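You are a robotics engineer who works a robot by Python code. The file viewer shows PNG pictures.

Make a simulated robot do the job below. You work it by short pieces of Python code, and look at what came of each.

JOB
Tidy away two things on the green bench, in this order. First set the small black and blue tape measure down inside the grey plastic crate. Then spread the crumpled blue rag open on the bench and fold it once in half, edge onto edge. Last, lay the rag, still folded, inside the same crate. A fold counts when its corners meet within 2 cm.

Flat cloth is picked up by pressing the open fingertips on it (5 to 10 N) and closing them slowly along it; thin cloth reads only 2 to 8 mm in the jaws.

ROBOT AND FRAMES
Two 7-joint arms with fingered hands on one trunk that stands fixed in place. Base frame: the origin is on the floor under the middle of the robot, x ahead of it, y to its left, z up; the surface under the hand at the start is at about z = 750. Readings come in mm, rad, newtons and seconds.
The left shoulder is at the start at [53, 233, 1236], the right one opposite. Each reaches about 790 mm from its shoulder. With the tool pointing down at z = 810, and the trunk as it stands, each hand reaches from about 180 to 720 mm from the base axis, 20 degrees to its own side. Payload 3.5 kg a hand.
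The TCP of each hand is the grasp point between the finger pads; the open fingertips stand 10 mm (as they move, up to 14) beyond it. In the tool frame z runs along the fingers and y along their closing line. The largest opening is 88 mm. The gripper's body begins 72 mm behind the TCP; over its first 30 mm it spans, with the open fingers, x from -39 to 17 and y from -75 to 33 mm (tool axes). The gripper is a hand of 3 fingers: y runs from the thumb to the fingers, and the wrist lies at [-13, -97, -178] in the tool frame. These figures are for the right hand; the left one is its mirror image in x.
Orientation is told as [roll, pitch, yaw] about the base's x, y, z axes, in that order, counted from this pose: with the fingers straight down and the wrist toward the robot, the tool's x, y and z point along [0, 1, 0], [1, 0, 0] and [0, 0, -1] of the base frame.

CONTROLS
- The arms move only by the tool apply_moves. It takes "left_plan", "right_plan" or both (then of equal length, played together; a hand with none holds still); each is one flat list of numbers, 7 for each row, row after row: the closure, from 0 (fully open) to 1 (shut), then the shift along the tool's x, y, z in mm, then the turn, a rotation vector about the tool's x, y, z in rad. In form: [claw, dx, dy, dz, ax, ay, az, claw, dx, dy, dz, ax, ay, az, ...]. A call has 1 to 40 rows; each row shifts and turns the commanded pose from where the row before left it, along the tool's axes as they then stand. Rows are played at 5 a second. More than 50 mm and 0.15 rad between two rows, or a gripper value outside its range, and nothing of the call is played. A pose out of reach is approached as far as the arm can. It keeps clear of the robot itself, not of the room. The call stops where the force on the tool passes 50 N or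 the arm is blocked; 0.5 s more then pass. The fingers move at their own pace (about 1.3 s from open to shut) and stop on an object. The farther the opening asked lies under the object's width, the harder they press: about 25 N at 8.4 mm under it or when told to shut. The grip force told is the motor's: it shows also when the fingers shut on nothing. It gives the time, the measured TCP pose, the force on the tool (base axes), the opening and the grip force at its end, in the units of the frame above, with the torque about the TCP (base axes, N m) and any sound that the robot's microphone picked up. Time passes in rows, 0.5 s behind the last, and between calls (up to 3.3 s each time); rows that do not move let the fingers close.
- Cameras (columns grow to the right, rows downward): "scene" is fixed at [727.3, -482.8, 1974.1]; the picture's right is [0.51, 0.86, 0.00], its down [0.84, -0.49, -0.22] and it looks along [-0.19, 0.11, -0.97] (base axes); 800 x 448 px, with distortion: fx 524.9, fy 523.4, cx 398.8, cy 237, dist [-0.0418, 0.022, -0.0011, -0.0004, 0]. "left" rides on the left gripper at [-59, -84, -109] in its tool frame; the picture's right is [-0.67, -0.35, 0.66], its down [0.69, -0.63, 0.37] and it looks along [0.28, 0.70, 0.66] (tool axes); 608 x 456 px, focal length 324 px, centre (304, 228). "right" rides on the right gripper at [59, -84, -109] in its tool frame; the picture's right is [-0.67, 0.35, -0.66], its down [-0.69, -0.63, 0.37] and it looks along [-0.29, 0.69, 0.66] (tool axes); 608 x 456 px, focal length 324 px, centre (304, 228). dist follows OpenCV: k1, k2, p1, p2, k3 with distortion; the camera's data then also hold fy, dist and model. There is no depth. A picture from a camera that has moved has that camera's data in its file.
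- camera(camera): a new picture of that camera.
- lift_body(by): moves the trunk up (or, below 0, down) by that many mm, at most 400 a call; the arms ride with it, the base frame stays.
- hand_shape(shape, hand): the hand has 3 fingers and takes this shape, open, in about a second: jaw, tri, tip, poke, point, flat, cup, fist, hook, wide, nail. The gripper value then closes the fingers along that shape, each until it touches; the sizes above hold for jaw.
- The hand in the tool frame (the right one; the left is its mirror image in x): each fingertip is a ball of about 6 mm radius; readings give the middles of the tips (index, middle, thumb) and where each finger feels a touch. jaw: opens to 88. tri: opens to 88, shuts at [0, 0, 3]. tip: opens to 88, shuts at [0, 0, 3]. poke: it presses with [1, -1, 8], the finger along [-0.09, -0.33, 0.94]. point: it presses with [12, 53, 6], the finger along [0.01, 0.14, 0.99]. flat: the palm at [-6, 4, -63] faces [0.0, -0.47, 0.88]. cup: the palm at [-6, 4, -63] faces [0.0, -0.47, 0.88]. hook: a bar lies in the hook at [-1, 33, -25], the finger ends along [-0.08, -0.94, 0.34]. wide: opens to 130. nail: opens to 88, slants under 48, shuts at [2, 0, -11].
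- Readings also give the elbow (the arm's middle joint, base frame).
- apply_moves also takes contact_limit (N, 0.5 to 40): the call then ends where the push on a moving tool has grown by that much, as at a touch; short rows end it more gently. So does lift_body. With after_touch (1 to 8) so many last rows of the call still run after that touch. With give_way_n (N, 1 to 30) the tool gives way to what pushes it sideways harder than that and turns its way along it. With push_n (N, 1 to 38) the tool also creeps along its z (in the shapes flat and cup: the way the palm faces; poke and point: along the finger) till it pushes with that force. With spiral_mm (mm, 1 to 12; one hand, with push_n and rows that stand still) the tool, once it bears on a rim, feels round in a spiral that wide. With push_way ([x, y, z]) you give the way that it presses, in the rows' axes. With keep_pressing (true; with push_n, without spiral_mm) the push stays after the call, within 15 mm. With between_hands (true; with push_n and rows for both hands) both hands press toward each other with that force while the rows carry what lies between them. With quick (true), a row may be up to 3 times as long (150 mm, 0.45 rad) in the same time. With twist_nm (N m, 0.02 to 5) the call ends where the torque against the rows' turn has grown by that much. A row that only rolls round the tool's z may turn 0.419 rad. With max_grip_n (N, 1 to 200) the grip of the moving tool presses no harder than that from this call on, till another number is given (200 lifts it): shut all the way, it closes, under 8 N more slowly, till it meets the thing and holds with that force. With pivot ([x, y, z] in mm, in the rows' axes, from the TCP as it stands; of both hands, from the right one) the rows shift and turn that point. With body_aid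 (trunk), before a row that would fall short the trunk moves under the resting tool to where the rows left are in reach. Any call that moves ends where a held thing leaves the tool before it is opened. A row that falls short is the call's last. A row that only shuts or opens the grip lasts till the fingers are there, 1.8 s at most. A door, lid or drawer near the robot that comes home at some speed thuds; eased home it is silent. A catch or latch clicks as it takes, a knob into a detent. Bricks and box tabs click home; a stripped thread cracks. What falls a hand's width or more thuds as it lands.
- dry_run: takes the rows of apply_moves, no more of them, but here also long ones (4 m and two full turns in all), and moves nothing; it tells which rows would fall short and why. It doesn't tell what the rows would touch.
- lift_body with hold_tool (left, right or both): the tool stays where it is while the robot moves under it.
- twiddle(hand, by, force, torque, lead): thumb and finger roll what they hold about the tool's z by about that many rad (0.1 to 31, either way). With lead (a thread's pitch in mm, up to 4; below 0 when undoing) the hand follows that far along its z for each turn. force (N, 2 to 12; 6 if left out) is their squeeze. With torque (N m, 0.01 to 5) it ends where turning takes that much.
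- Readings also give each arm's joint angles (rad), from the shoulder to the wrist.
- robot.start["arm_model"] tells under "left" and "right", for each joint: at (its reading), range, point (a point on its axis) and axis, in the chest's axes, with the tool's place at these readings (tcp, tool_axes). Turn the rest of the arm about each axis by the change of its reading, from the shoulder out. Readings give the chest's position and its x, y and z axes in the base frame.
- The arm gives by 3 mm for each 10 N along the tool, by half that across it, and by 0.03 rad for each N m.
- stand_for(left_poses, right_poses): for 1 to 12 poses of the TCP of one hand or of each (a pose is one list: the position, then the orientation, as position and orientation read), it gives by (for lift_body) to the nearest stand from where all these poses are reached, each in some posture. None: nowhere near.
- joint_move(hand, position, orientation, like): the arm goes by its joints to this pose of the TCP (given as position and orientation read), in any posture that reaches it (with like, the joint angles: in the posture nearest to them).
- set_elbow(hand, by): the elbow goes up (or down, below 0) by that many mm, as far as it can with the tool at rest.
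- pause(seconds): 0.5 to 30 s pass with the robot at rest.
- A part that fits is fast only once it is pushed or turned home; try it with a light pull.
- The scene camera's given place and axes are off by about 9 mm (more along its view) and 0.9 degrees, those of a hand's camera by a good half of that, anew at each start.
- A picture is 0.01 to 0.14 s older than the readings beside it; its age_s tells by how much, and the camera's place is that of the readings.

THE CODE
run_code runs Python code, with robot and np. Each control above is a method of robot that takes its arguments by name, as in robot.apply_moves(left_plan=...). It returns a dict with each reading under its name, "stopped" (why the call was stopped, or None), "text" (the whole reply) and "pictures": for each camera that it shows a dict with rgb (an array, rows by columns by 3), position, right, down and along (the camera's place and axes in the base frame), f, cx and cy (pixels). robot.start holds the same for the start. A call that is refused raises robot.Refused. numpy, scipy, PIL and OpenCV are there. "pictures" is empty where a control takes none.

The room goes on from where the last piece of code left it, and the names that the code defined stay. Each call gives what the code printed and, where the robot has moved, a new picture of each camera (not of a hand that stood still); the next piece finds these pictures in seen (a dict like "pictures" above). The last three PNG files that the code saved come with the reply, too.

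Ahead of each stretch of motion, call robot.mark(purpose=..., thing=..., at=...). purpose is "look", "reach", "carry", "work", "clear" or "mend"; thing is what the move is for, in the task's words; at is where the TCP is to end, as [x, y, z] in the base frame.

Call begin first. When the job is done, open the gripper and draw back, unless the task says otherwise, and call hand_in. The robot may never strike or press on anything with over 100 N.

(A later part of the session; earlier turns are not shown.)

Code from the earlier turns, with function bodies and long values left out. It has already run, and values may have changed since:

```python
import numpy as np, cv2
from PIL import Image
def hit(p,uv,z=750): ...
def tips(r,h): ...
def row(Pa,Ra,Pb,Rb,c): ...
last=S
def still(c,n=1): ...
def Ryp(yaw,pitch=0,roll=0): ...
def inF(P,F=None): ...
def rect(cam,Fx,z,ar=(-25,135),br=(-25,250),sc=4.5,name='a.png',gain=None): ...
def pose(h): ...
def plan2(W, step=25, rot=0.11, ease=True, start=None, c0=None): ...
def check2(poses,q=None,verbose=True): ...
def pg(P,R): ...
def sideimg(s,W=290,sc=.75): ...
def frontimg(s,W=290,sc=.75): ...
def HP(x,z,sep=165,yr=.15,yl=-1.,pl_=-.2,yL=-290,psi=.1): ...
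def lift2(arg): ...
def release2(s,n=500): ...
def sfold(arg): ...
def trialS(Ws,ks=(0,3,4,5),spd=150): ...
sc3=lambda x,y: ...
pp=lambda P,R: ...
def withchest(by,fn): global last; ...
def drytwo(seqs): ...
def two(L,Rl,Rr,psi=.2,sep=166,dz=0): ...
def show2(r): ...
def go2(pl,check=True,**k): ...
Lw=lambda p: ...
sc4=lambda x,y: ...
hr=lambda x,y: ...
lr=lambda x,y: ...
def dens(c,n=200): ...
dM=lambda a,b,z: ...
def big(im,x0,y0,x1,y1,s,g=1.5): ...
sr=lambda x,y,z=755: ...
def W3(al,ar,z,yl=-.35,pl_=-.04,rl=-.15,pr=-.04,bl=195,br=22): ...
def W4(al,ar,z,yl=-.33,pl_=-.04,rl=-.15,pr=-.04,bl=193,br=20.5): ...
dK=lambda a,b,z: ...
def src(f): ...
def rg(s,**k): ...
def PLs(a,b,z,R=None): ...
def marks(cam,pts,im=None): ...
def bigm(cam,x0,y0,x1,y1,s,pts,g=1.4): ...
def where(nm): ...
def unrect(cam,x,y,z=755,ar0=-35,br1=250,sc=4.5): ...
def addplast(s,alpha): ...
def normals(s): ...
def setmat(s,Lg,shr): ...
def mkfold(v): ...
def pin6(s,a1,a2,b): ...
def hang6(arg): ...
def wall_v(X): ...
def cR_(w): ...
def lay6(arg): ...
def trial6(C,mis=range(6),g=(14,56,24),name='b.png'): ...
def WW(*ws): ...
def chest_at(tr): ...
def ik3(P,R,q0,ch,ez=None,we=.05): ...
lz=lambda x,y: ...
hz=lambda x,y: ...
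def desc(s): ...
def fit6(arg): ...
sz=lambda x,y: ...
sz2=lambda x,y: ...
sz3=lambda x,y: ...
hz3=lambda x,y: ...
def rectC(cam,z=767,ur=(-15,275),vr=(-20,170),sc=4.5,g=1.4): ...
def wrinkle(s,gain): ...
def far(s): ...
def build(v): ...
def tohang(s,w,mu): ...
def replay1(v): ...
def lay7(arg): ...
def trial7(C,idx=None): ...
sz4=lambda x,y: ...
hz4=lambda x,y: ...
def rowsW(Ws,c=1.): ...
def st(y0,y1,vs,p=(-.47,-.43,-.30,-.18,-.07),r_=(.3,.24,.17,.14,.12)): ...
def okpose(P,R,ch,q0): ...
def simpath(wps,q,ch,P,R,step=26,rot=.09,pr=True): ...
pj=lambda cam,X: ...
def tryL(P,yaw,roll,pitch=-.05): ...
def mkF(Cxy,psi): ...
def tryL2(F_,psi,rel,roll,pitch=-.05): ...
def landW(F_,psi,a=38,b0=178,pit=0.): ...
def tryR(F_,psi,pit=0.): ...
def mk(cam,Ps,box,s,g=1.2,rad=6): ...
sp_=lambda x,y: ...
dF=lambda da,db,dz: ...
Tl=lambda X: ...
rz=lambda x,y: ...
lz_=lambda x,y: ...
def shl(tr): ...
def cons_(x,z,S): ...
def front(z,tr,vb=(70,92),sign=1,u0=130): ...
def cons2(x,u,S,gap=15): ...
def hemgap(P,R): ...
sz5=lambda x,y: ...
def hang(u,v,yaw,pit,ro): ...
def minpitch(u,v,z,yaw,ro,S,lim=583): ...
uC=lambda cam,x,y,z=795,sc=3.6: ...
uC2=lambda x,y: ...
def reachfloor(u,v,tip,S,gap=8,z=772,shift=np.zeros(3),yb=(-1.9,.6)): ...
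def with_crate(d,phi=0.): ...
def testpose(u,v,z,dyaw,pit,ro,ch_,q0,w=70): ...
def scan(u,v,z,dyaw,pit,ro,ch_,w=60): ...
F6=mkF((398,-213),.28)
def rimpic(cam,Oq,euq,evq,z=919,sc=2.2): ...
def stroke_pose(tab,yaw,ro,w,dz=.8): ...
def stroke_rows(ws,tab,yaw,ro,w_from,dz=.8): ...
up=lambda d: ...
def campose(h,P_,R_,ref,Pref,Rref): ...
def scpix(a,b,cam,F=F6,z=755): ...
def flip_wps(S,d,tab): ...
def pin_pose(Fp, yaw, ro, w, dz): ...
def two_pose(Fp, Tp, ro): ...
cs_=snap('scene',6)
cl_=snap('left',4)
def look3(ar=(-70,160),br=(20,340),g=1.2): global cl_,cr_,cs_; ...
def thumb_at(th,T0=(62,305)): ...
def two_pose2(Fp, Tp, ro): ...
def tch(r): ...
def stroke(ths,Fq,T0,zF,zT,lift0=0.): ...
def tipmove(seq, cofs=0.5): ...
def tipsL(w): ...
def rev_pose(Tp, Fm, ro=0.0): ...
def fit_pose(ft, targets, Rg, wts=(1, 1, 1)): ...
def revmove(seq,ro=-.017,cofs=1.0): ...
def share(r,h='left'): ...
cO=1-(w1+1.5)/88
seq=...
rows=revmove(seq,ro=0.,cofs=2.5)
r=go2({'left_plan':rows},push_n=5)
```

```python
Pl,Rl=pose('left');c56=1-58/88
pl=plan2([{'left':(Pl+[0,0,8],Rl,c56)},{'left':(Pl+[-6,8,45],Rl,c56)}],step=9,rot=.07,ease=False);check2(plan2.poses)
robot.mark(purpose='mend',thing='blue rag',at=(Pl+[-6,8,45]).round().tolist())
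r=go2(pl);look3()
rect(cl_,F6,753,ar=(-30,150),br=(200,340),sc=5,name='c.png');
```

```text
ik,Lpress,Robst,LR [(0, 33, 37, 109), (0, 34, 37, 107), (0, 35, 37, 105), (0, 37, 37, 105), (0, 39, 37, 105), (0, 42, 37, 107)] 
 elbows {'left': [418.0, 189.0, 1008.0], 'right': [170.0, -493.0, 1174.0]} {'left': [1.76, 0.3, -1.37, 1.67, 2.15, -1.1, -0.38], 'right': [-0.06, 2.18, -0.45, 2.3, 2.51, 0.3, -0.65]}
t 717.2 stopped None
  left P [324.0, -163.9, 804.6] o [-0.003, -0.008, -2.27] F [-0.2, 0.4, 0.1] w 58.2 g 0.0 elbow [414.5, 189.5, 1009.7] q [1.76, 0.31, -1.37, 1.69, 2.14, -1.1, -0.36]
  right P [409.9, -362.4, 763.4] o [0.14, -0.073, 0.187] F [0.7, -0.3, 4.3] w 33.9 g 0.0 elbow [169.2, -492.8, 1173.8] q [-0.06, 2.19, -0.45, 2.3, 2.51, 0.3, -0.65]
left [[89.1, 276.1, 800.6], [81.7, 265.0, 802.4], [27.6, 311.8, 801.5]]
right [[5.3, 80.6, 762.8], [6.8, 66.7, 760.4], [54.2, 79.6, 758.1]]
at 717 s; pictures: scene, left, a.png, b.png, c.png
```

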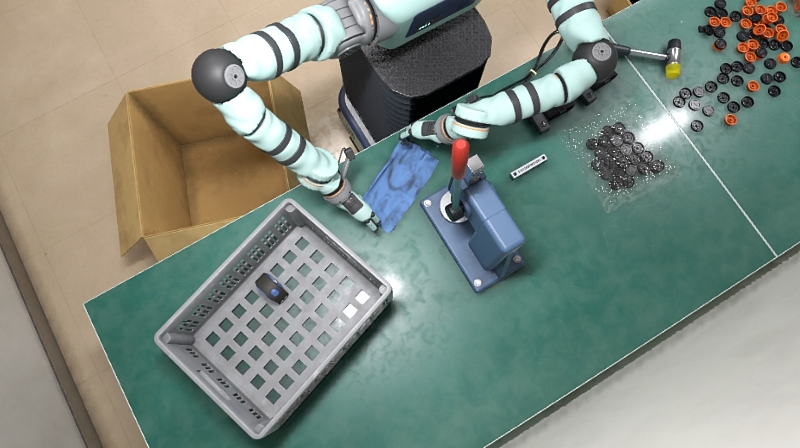

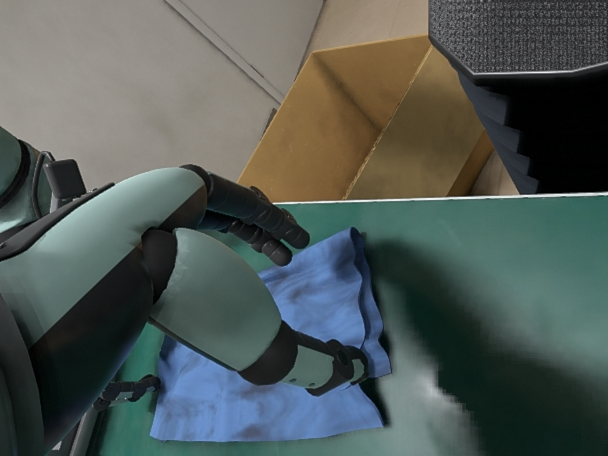

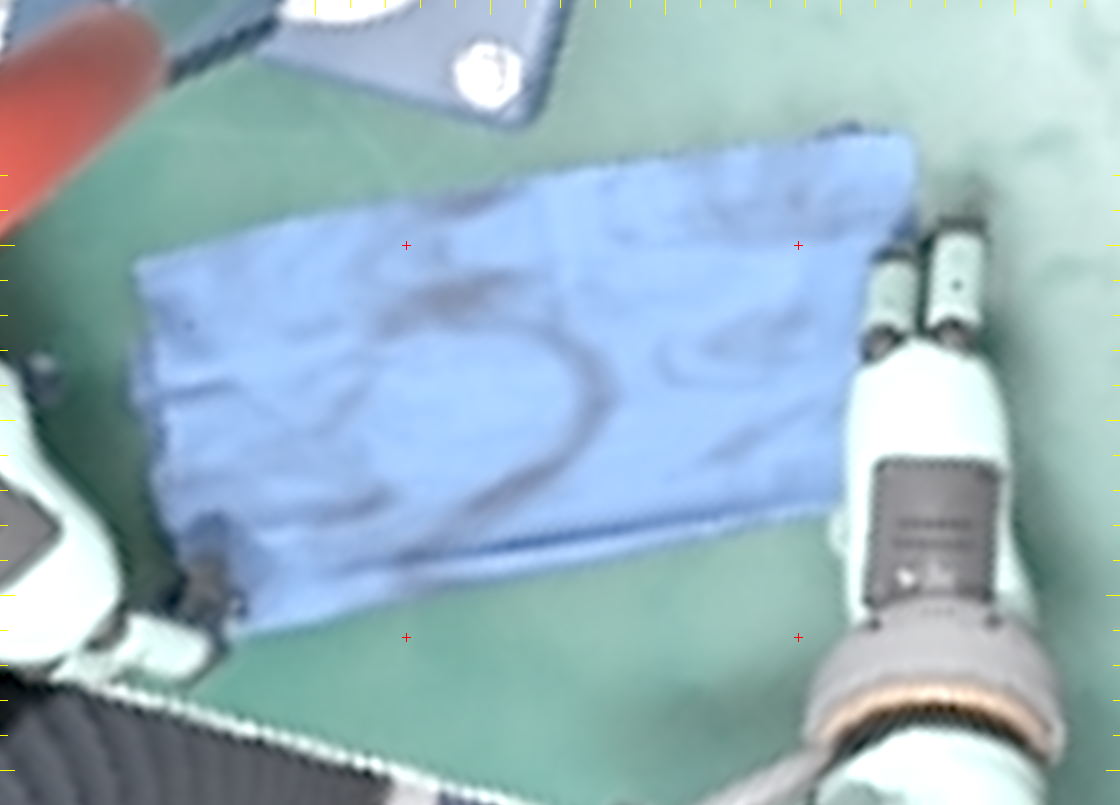

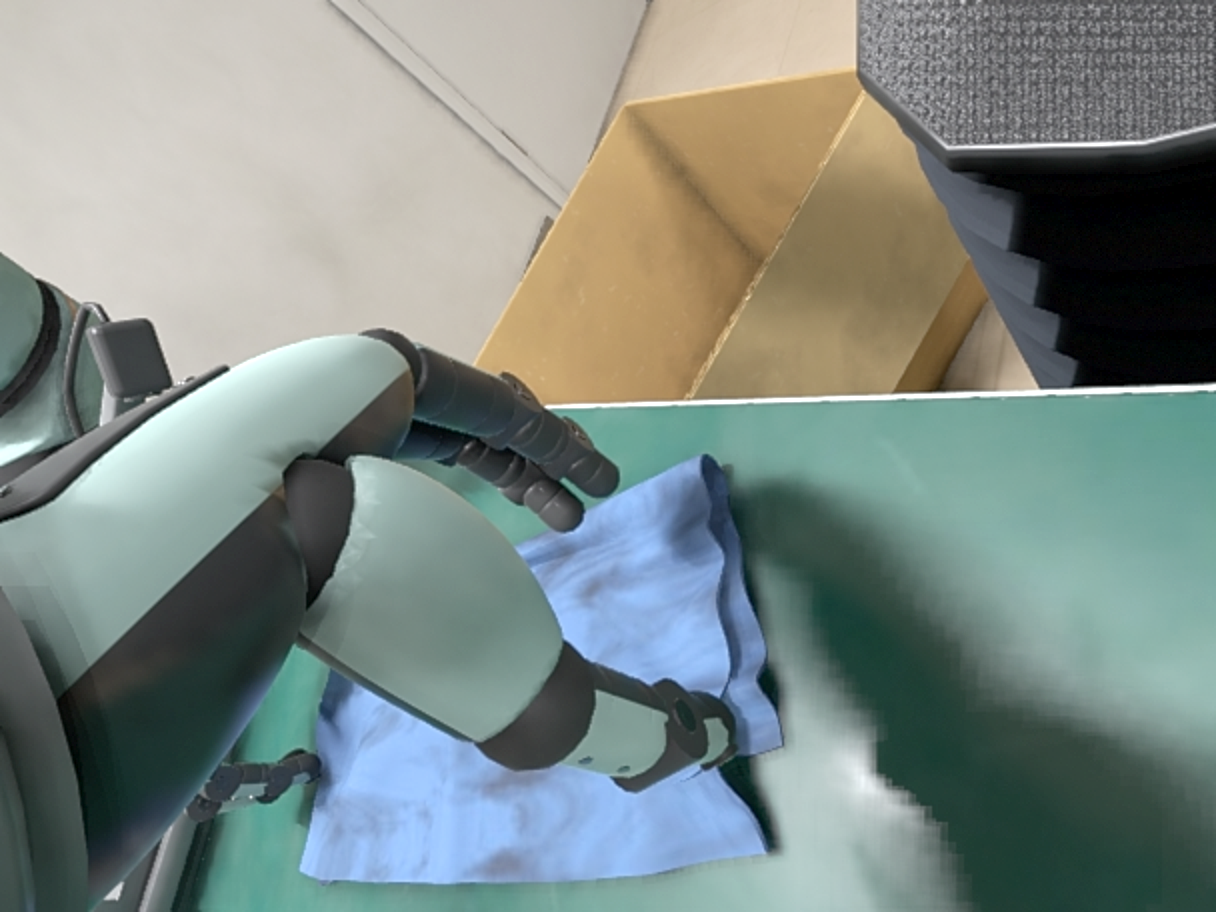

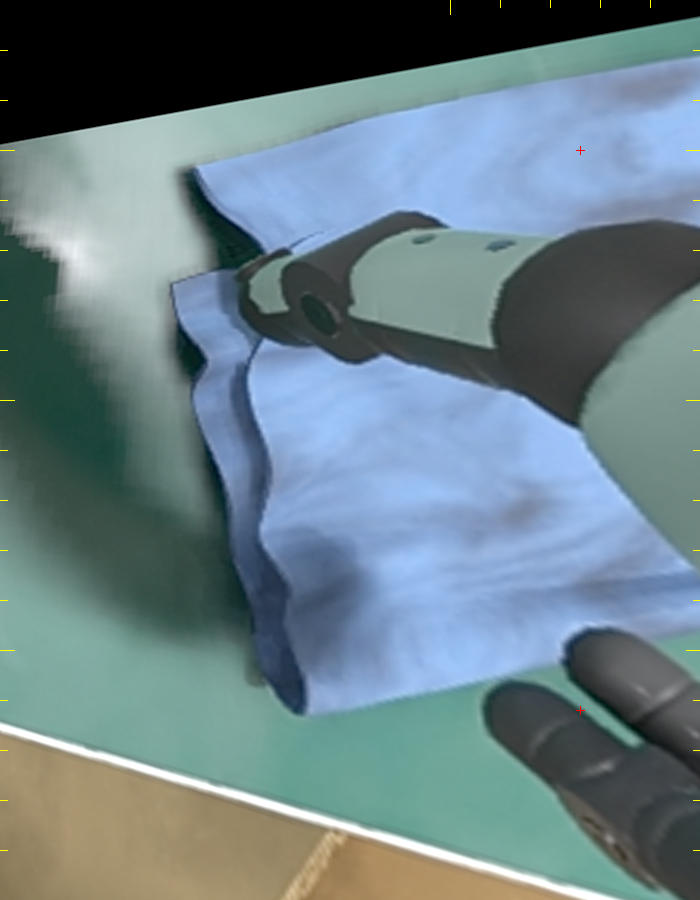

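```python
Image.fromarray(big(cl_['rgb'],270,300,430,456,6,1.3)).save('b.png')
rect(cl_,F6,753,ar=(-30,80),br=(220,320),sc=8,name='c.png');rect(cs_,F6,753,ar=(-30,80),br=(220,320),sc=8,name='a.png')
for n,uv in (('A',(384,427)),('B',(391,373)),('Lfar',(370,378)),('far1',(340,433)),('far2',(300,439))): print(n,inF(hit(cl_,uv,753),F6))
```

```text
A [  3.  301.5 753. ]
B [ 26.4 305.8 753. ]
Lfar [ 23.4 294.  753. ]
far1 [ -3.2 276.6 753. ]
far2 [-10. 250. 753.]
at 717 s; pictures: b.png, c.png, a.png
```

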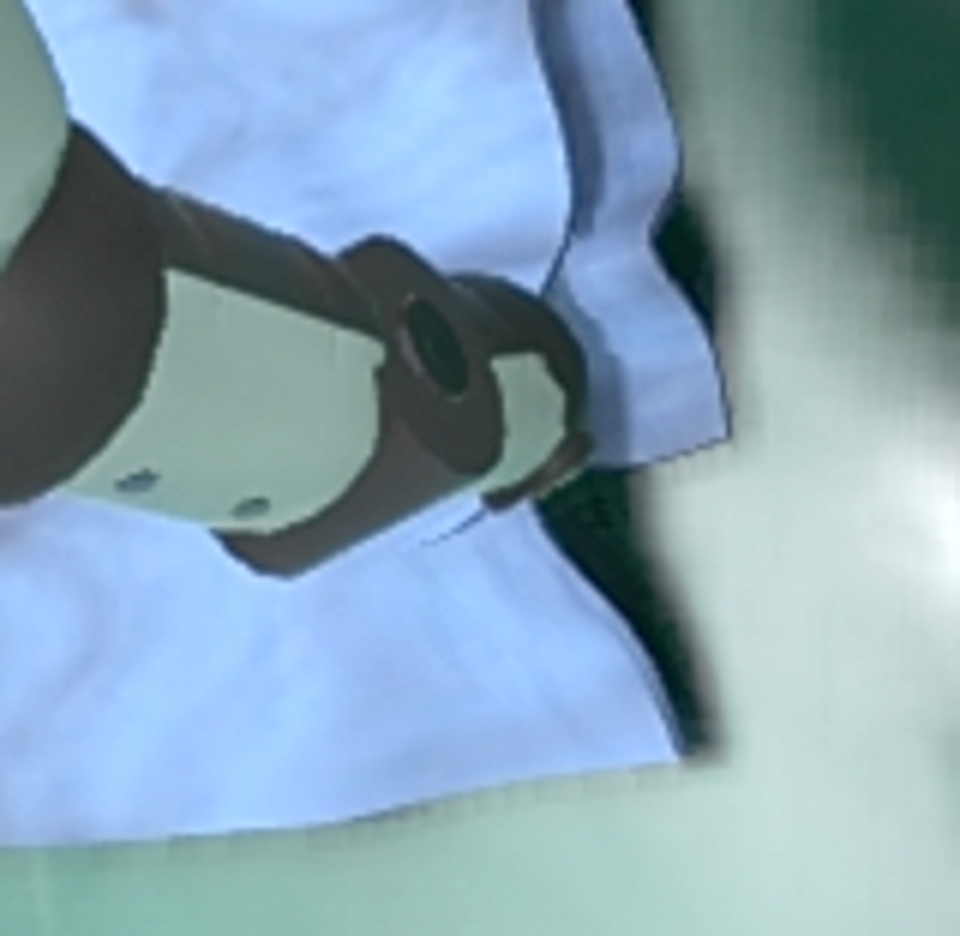

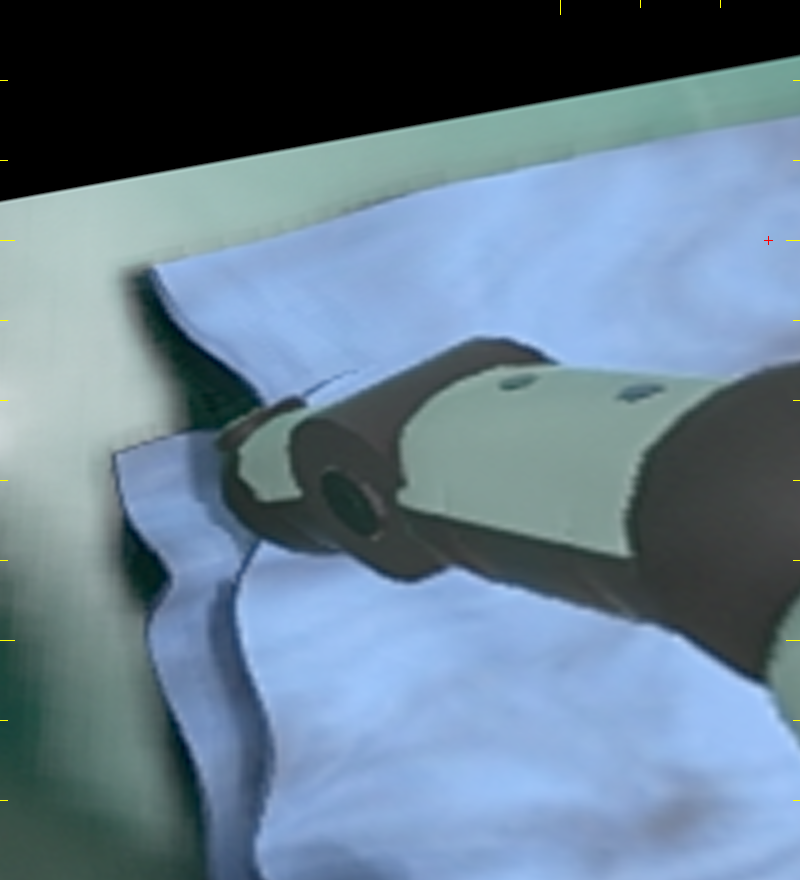

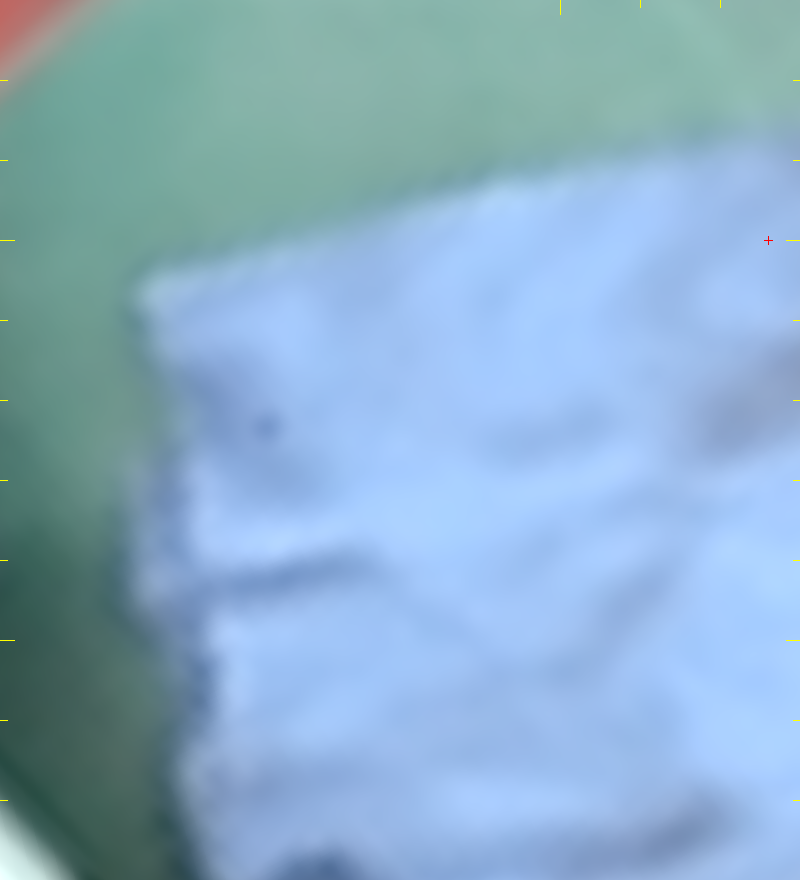

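```python
ro=-.15
P1,R1,w1,yp=two_pose2(F6(-6,241.5,766),F6(8,286,766.8),ro);print(inF(P1,F6),w1,yp)
cO=1-(w1+1.5)/88;c30=1-29/88
pl=plan2([{'left':(F6(30,278,805),Ryp(-1.7,0,-.08),c30)},{'left':(P1+[0,0,14],R1,c30)},{'left':(P1,R1,cO)}],step=14,rot=.135,c0={'left':1-50/88});check2(plan2.poses)
rows=np.array(pl['left_plan']).reshape(-1,7);rows[-2:,0]=cO
robot.mark(purpose='reach',thing='blue rag',at=P1.round().tolist())
r=go2({'left_plan':[float(x) for x in rows.ravel()]});look3();print(last['left_fingertips'])
def marked(ar,br,sc,name,cam=None,h='left',z=753):
    im=rect(cam or cl_,F6,z,ar=ar,br=br,sc=sc,name=None)
    for p in [inF(t,F6) for t in tips(last,h)]: cv2.drawMarker(im,(int((br[1]-p[1])*sc),int((p[0]-ar[0])*sc)),(255,0,0),cv2.MARKER_CROSS,11,1)
    Image.fromarray(im).save(name)
marked((-40,80),(200,320),7,'c.png')
```

```text
[  5.  263.2 769.6] 33.66059570351659 [-1.19 -0.04]
ik,Lpress,Robst,LR [(0, 44, 37, 105), (0, 46, 37, 103), (0, 49, 37, 103), (0, 52, 37, 103), (0, 54, 37, 105), (0, 52, 37, 110), (0, 48, 37, 116), (0, 39, 37, 123), (0, 32, 37, 131), (0, 26, 37, 134), (0, 23, 37, 134)] 
 elbows {'left': [419.0, 213.0, 1000.0], 'right': [170.0, -493.0, 1174.0]} {'left': [1.73, 0.37, -1.51, 1.8, 1.22, -0.89, 1.12], 'right': [-0.06, 2.19, -0.45, 2.3, 2.51, 0.3, -0.65]}
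t 719.9 stopped None
  left P [381.4, -177.2, 769.0] o [-0.151, -0.045, -1.19] F [-0.7, 0.0, -0.4] w 35.6 g 0.1 elbow [420.7, 209.9, 1018.0] q [1.78, 0.38, -1.56, 1.82, 1.2, -0.82, 1.16]
  right P [409.4, -362.9, 761.7] o [0.138, -0.073, 0.188] F [-0.1, -0.6, 1.2] w 37.2 g 0.0 elbow [170.2, -492.8, 1172.6] q [-0.07, 2.18, -0.44, 2.3, 2.51, 0.3, -0.65]
left [[10.0, 239.5, 768.4], [-3.9, 241.1, 765.4], [8.4, 286.9, 765.8]]
right [[5.9, 80.3, 761.1], [7.4, 66.4, 758.8], [54.5, 79.6, 758.0]]
[[-6.0, 22.9, 2.6], [8.3, 22.6, 3.4], [0.4, -24.1, 2.1]]
at 720 s; pictures: scene, right, left, a.png, b.png, c.png
```

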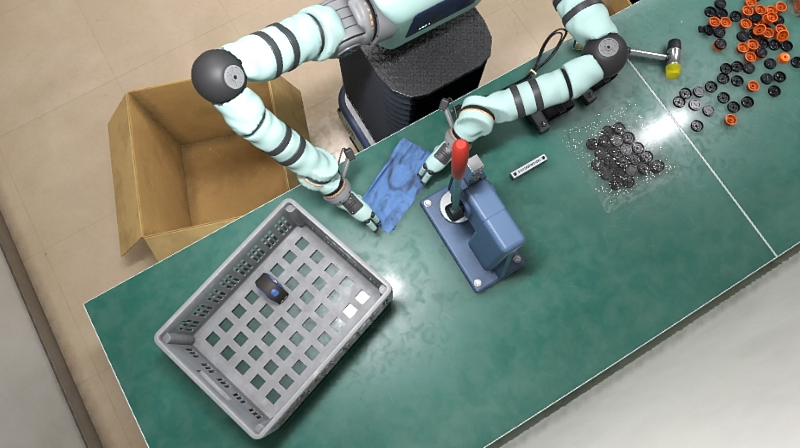

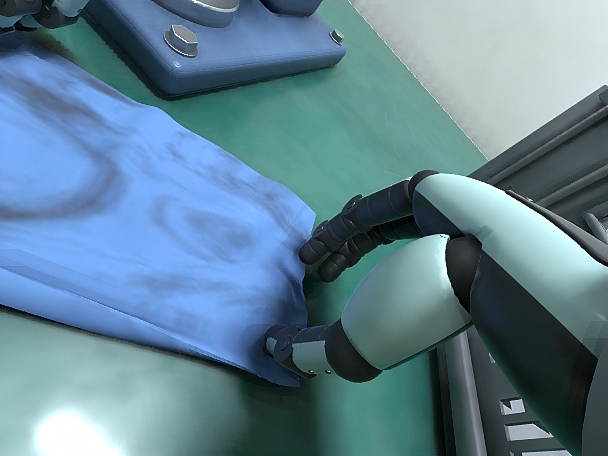

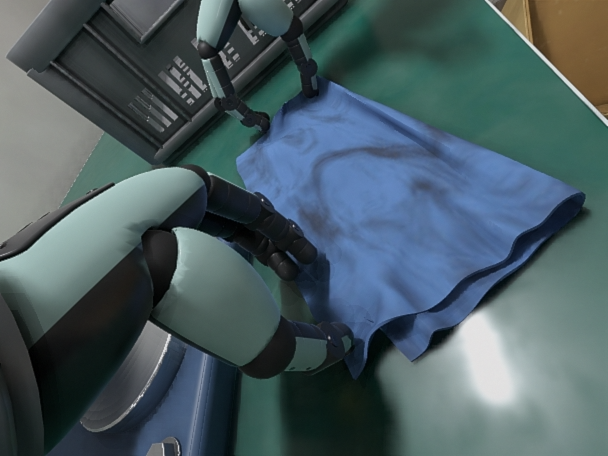

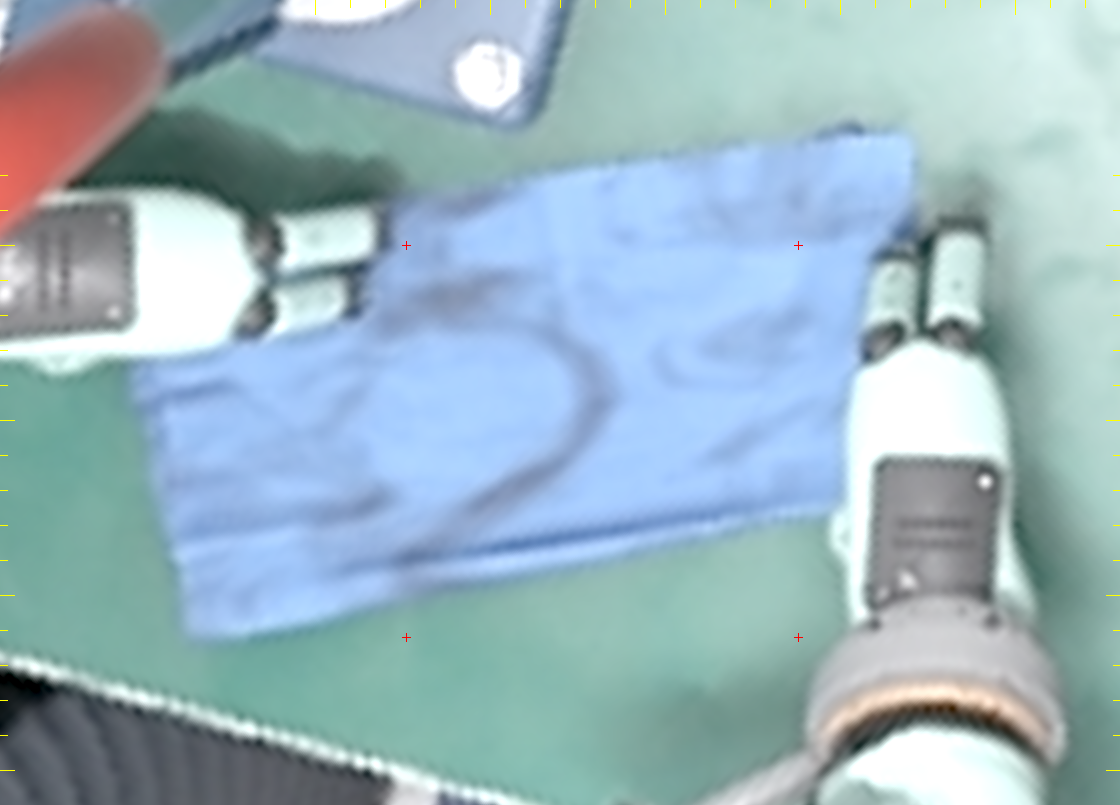

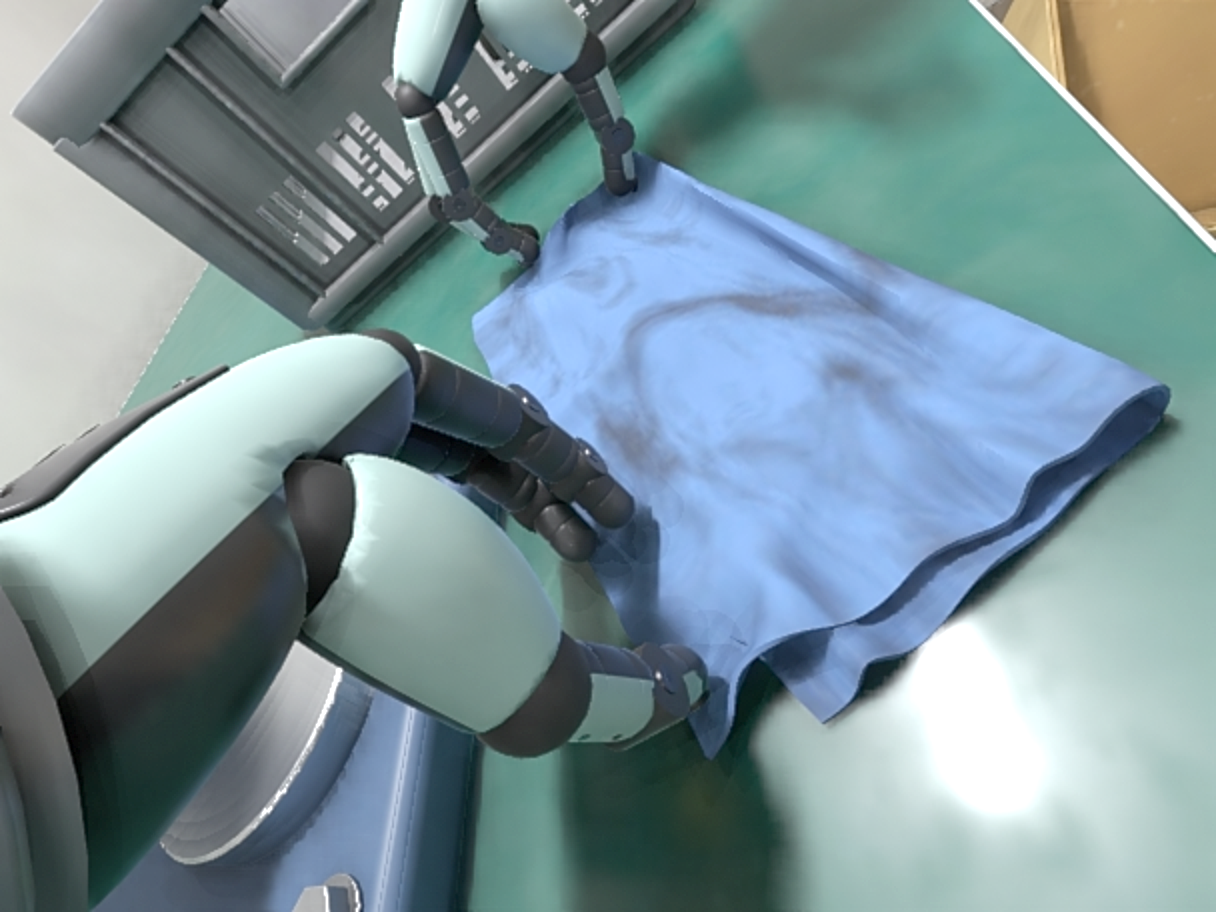

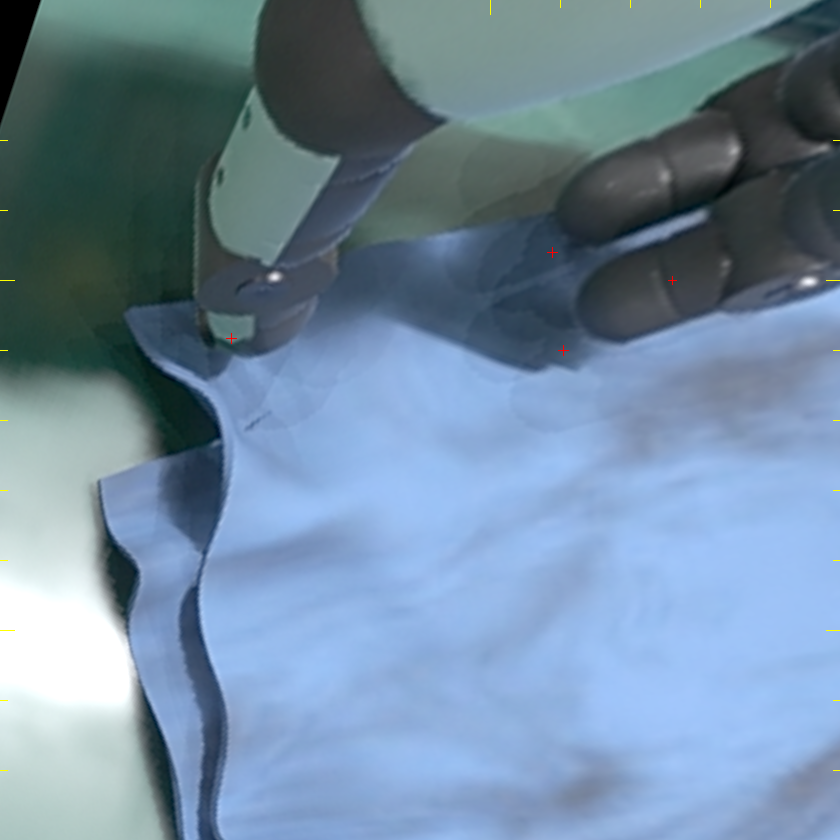

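```python
Pl,Rl=pose('left')
pl=plan2([{'left':(Pl+[0,0,-6.5],Rl,cO)}],step=3.3,rot=.1,ease=False)
r=go2({'left_plan':pl['left_plan']+list(still(cO,4))},push_n=6);tch(r);share(r);print([inF(t,F6).tolist() for t in tips(last,'left')])
```

```text
t 721.6 stopped None
  left P [381.7, -178.0, 761.9] o [-0.151, -0.042, -1.191] F [1.5, 0.8, 7.1] w 34.9 g 0.0 elbow [416.0, 205.5, 1014.0] q [1.77, 0.37, -1.57, 1.8, 1.19, -0.82, 1.15]
  right P [409.1, -362.8, 762.1] o [0.138, -0.073, 0.188] F [-0.5, -1.1, 3.5] w 35.6 g 0.0 elbow [170.2, -492.8, 1172.6] q [-0.07, 2.18, -0.44, 2.3, 2.52, 0.3, -0.65]
[]
F [1.5 0.8 7.1] M [180.  50. -40.] fingers N -0.2 thumb N 7.3
[[10.0, 238.7, 761.2], [-3.9, 240.2, 758.2], [8.5, 286.8, 757.8]]
at 722 s; pictures: scene, left
```

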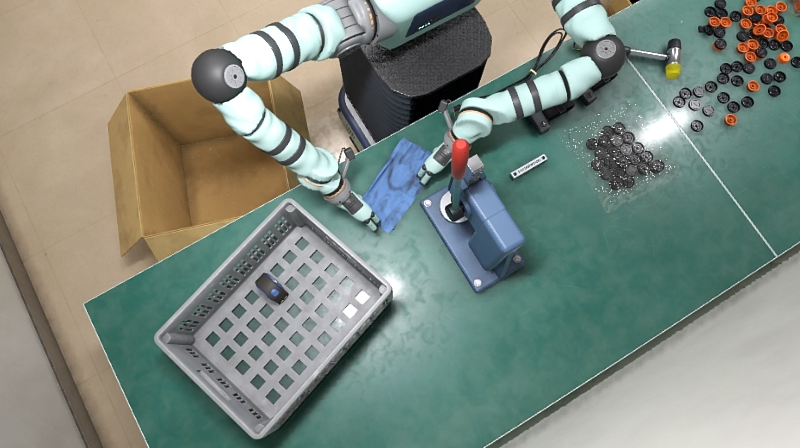

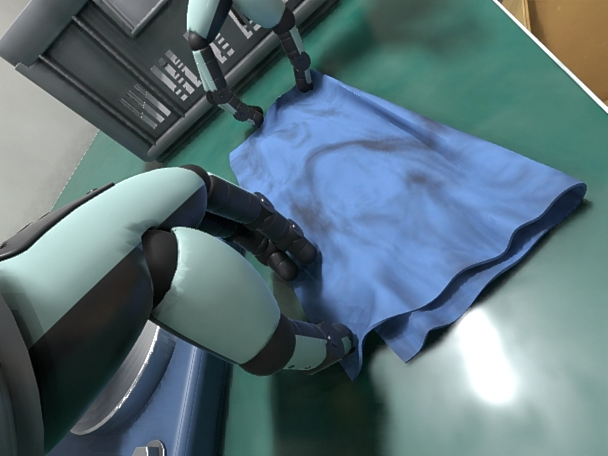

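```python
Pl,Rl=pose('left')
R2=Ryp(-1.191,-.042+.024,-.151);P2=Pl+[0,0,-.55]
rows=[float(x) for x in row(Pl,Rl,P2,R2,cO)]+list(still(cO,1))
for c in np.linspace(cO,1,9)[1:]: rows+=[float(c),0,.75,0,0,0,0]
rows+=list(still(1.,2))
robot.mark(purpose='reach',thing='blue rag',at=(P2+R2[:,1]*6).round().tolist())
r=go2({'left_plan':rows},push_n=5,max_grip_n=12);tch(r);share(r);look3();print(last['left_fingertips'])
```

```text
t 725.9 stopped None
  left P [385.6, -183.2, 758.7] o [-0.15, -0.025, -1.191] F [0.0, 0.2, 4.6] w 9.4 g 11.7 elbow [418.0, 197.7, 1014.1] q [1.78, 0.34, -1.58, 1.76, 1.22, -0.82, 1.13]
  right P [409.1, -362.9, 761.7] o [0.138, -0.073, 0.188] F [-0.4, 0.0, 1.6] w 37.1 g 0.0 elbow [170.2, -492.8, 1172.6] q [-0.07, 2.18, -0.44, 2.3, 2.51, 0.3, -0.65]
[]
F [0.  0.2 4.6] M [-30. -50.  20.] fingers N 6.3 thumb N -1.7
left [[9.2, 247.2, 757.6], [-5.8, 249.8, 756.3], [4.8, 258.5, 758.3]]
right [[6.2, 80.4, 761.1], [7.7, 66.5, 758.8], [54.7, 78.9, 757.7]]
[[-6.1, 8.2, 2.2], [9.1, 7.1, 1.2], [-0.8, -2.5, 0.5]]
at 726 s; pictures: scene, left, a.png, b.png, c.png
```

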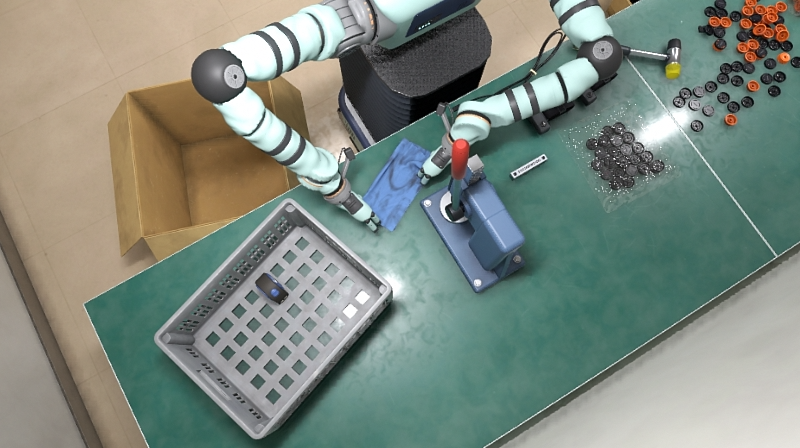

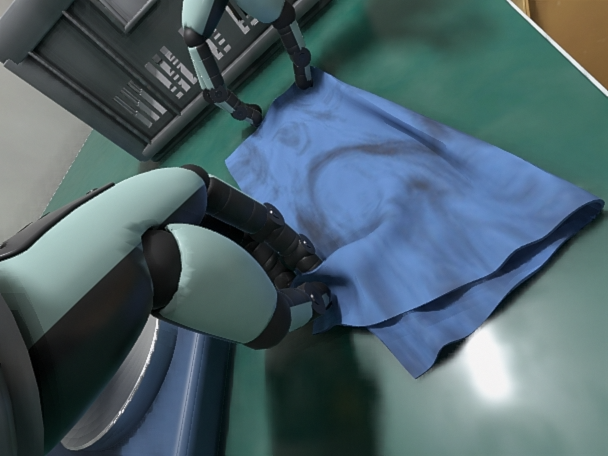

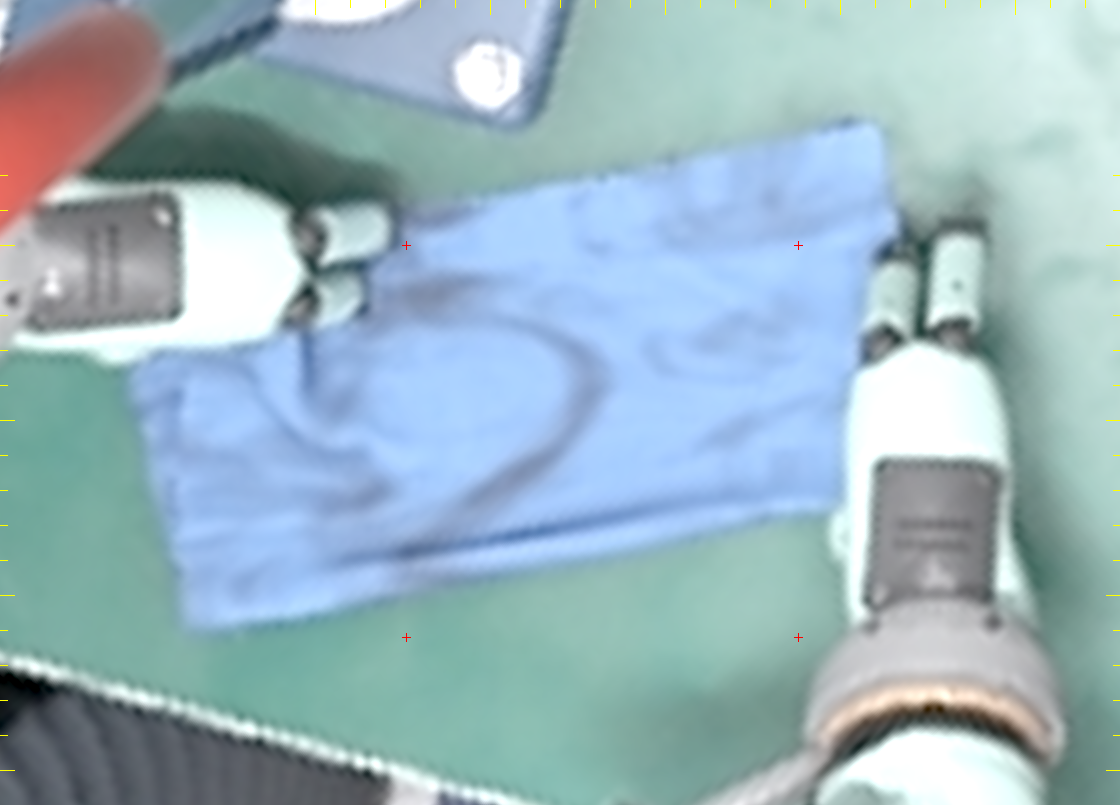

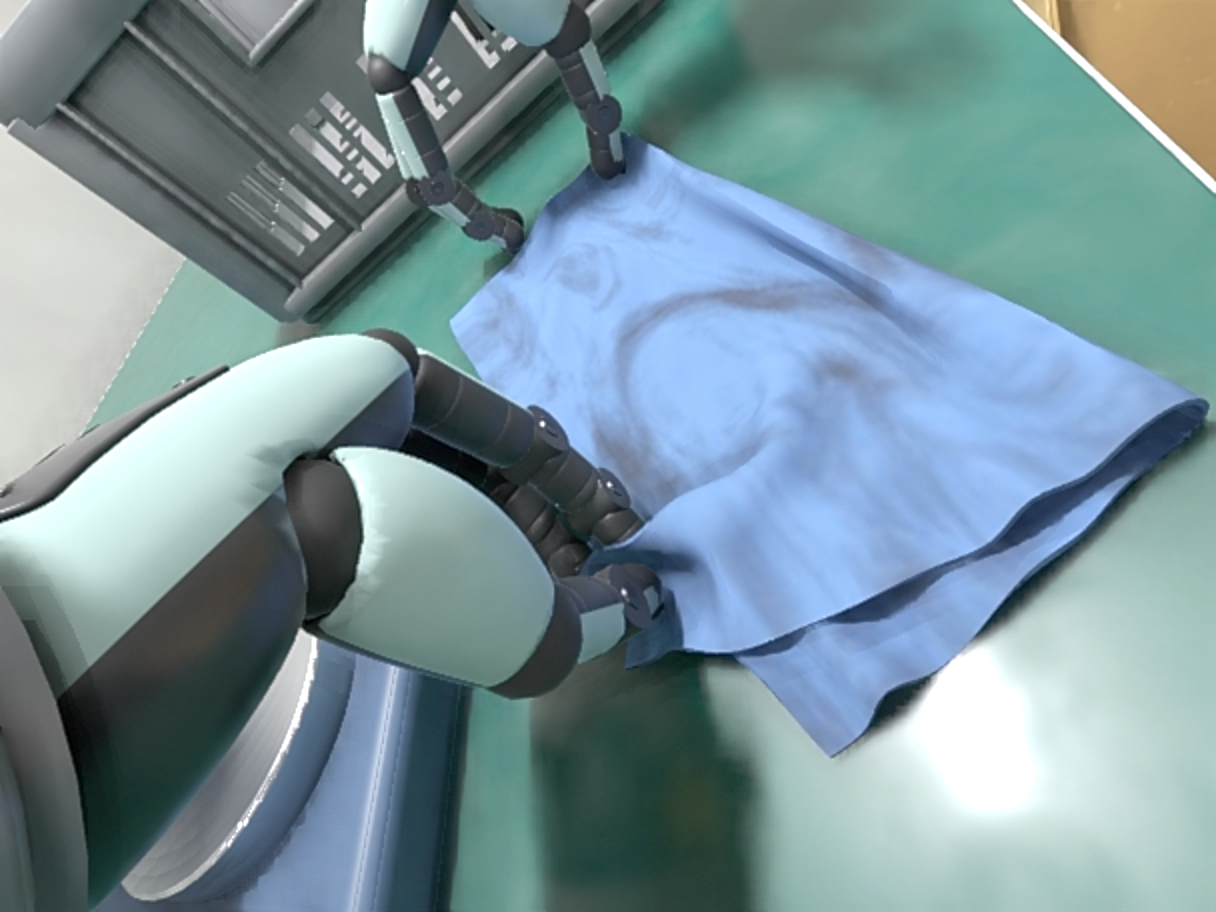

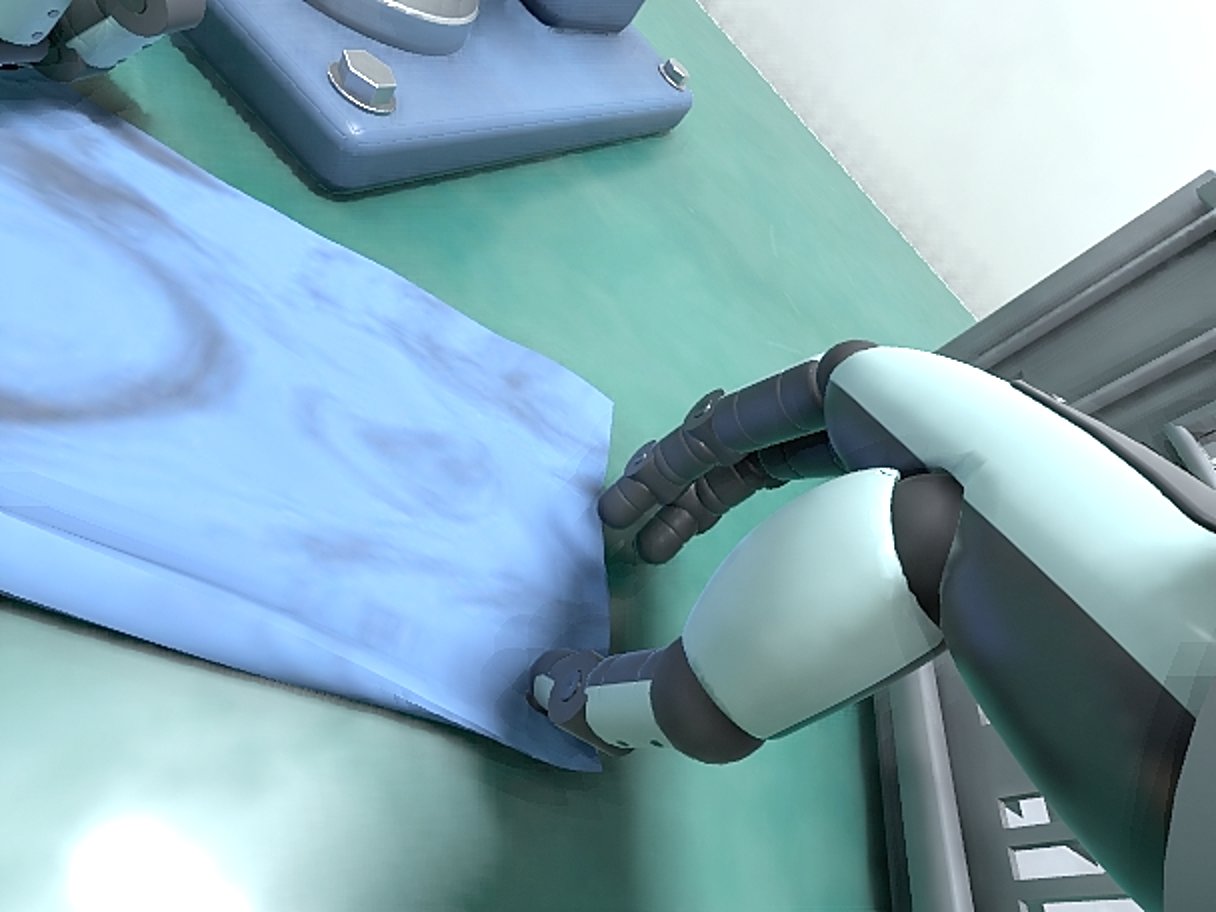

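```python
Pl,Rl=pose('left');dF=lambda a,b,z=0:F6(a,b,z)-F6(0,0,0)
pl=plan2([{'left':(Pl+dF(2,0,16),Rl,1.)},{'left':(Pl+dF(10,2,24),Rl,1.)},{'left':(Pl+dF(19,5,16),Rl,1.)}],step=7,rot=.1);check2(plan2.poses)
robot.mark(purpose='work',thing='blue rag',at=(Pl+dF(19,5,16)).round().tolist())
r=go2(pl);look3();marked((-40,130),(190,330),5.5,'c.png')
```

```text
ik,Lpress,Robst,LR [(0, 19, 36, 127), (0, 21, 36, 127), (0, 24, 36, 127), (0, 30, 36, 128), (0, 36, 36, 125), (0, 39, 36, 123), (0, 40, 36, 123)] 
 elbows {'left': [418.0, 196.0, 1023.0], 'right': [168.0, -495.0, 1173.0]} {'left': [1.81, 0.34, -1.56, 1.82, 1.22, -0.86, 1.2], 'right': [-0.07, 2.18, -0.44, 2.3, 2.51, 0.3, -0.65]}
t 727.8 stopped None
  left P [365.7, -184.7, 775.3] o [-0.148, -0.024, -1.194] F [0.4, 0.0, -0.1] w 9.5 g 12.1 elbow [419.5, 198.5, 1022.9] q [1.81, 0.34, -1.56, 1.84, 1.21, -0.88, 1.23]
  right P [409.3, -362.8, 762.1] o [0.138, -0.073, 0.188] F [-0.4, 0.2, 2.3] w 36.1 g 0.1 elbow [168.8, -494.7, 1175.8] q [-0.07, 2.18, -0.44, 2.3, 2.51, 0.3, -0.65]
left [[28.8, 251.3, 774.2], [13.8, 252.9, 772.0], [24.3, 262.5, 774.9]]
right [[6.0, 80.4, 761.5], [7.5, 66.5, 759.2], [54.8, 80.2, 757.5]]
at 728 s; pictures: scene, left, a.png, b.png, c.png
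```

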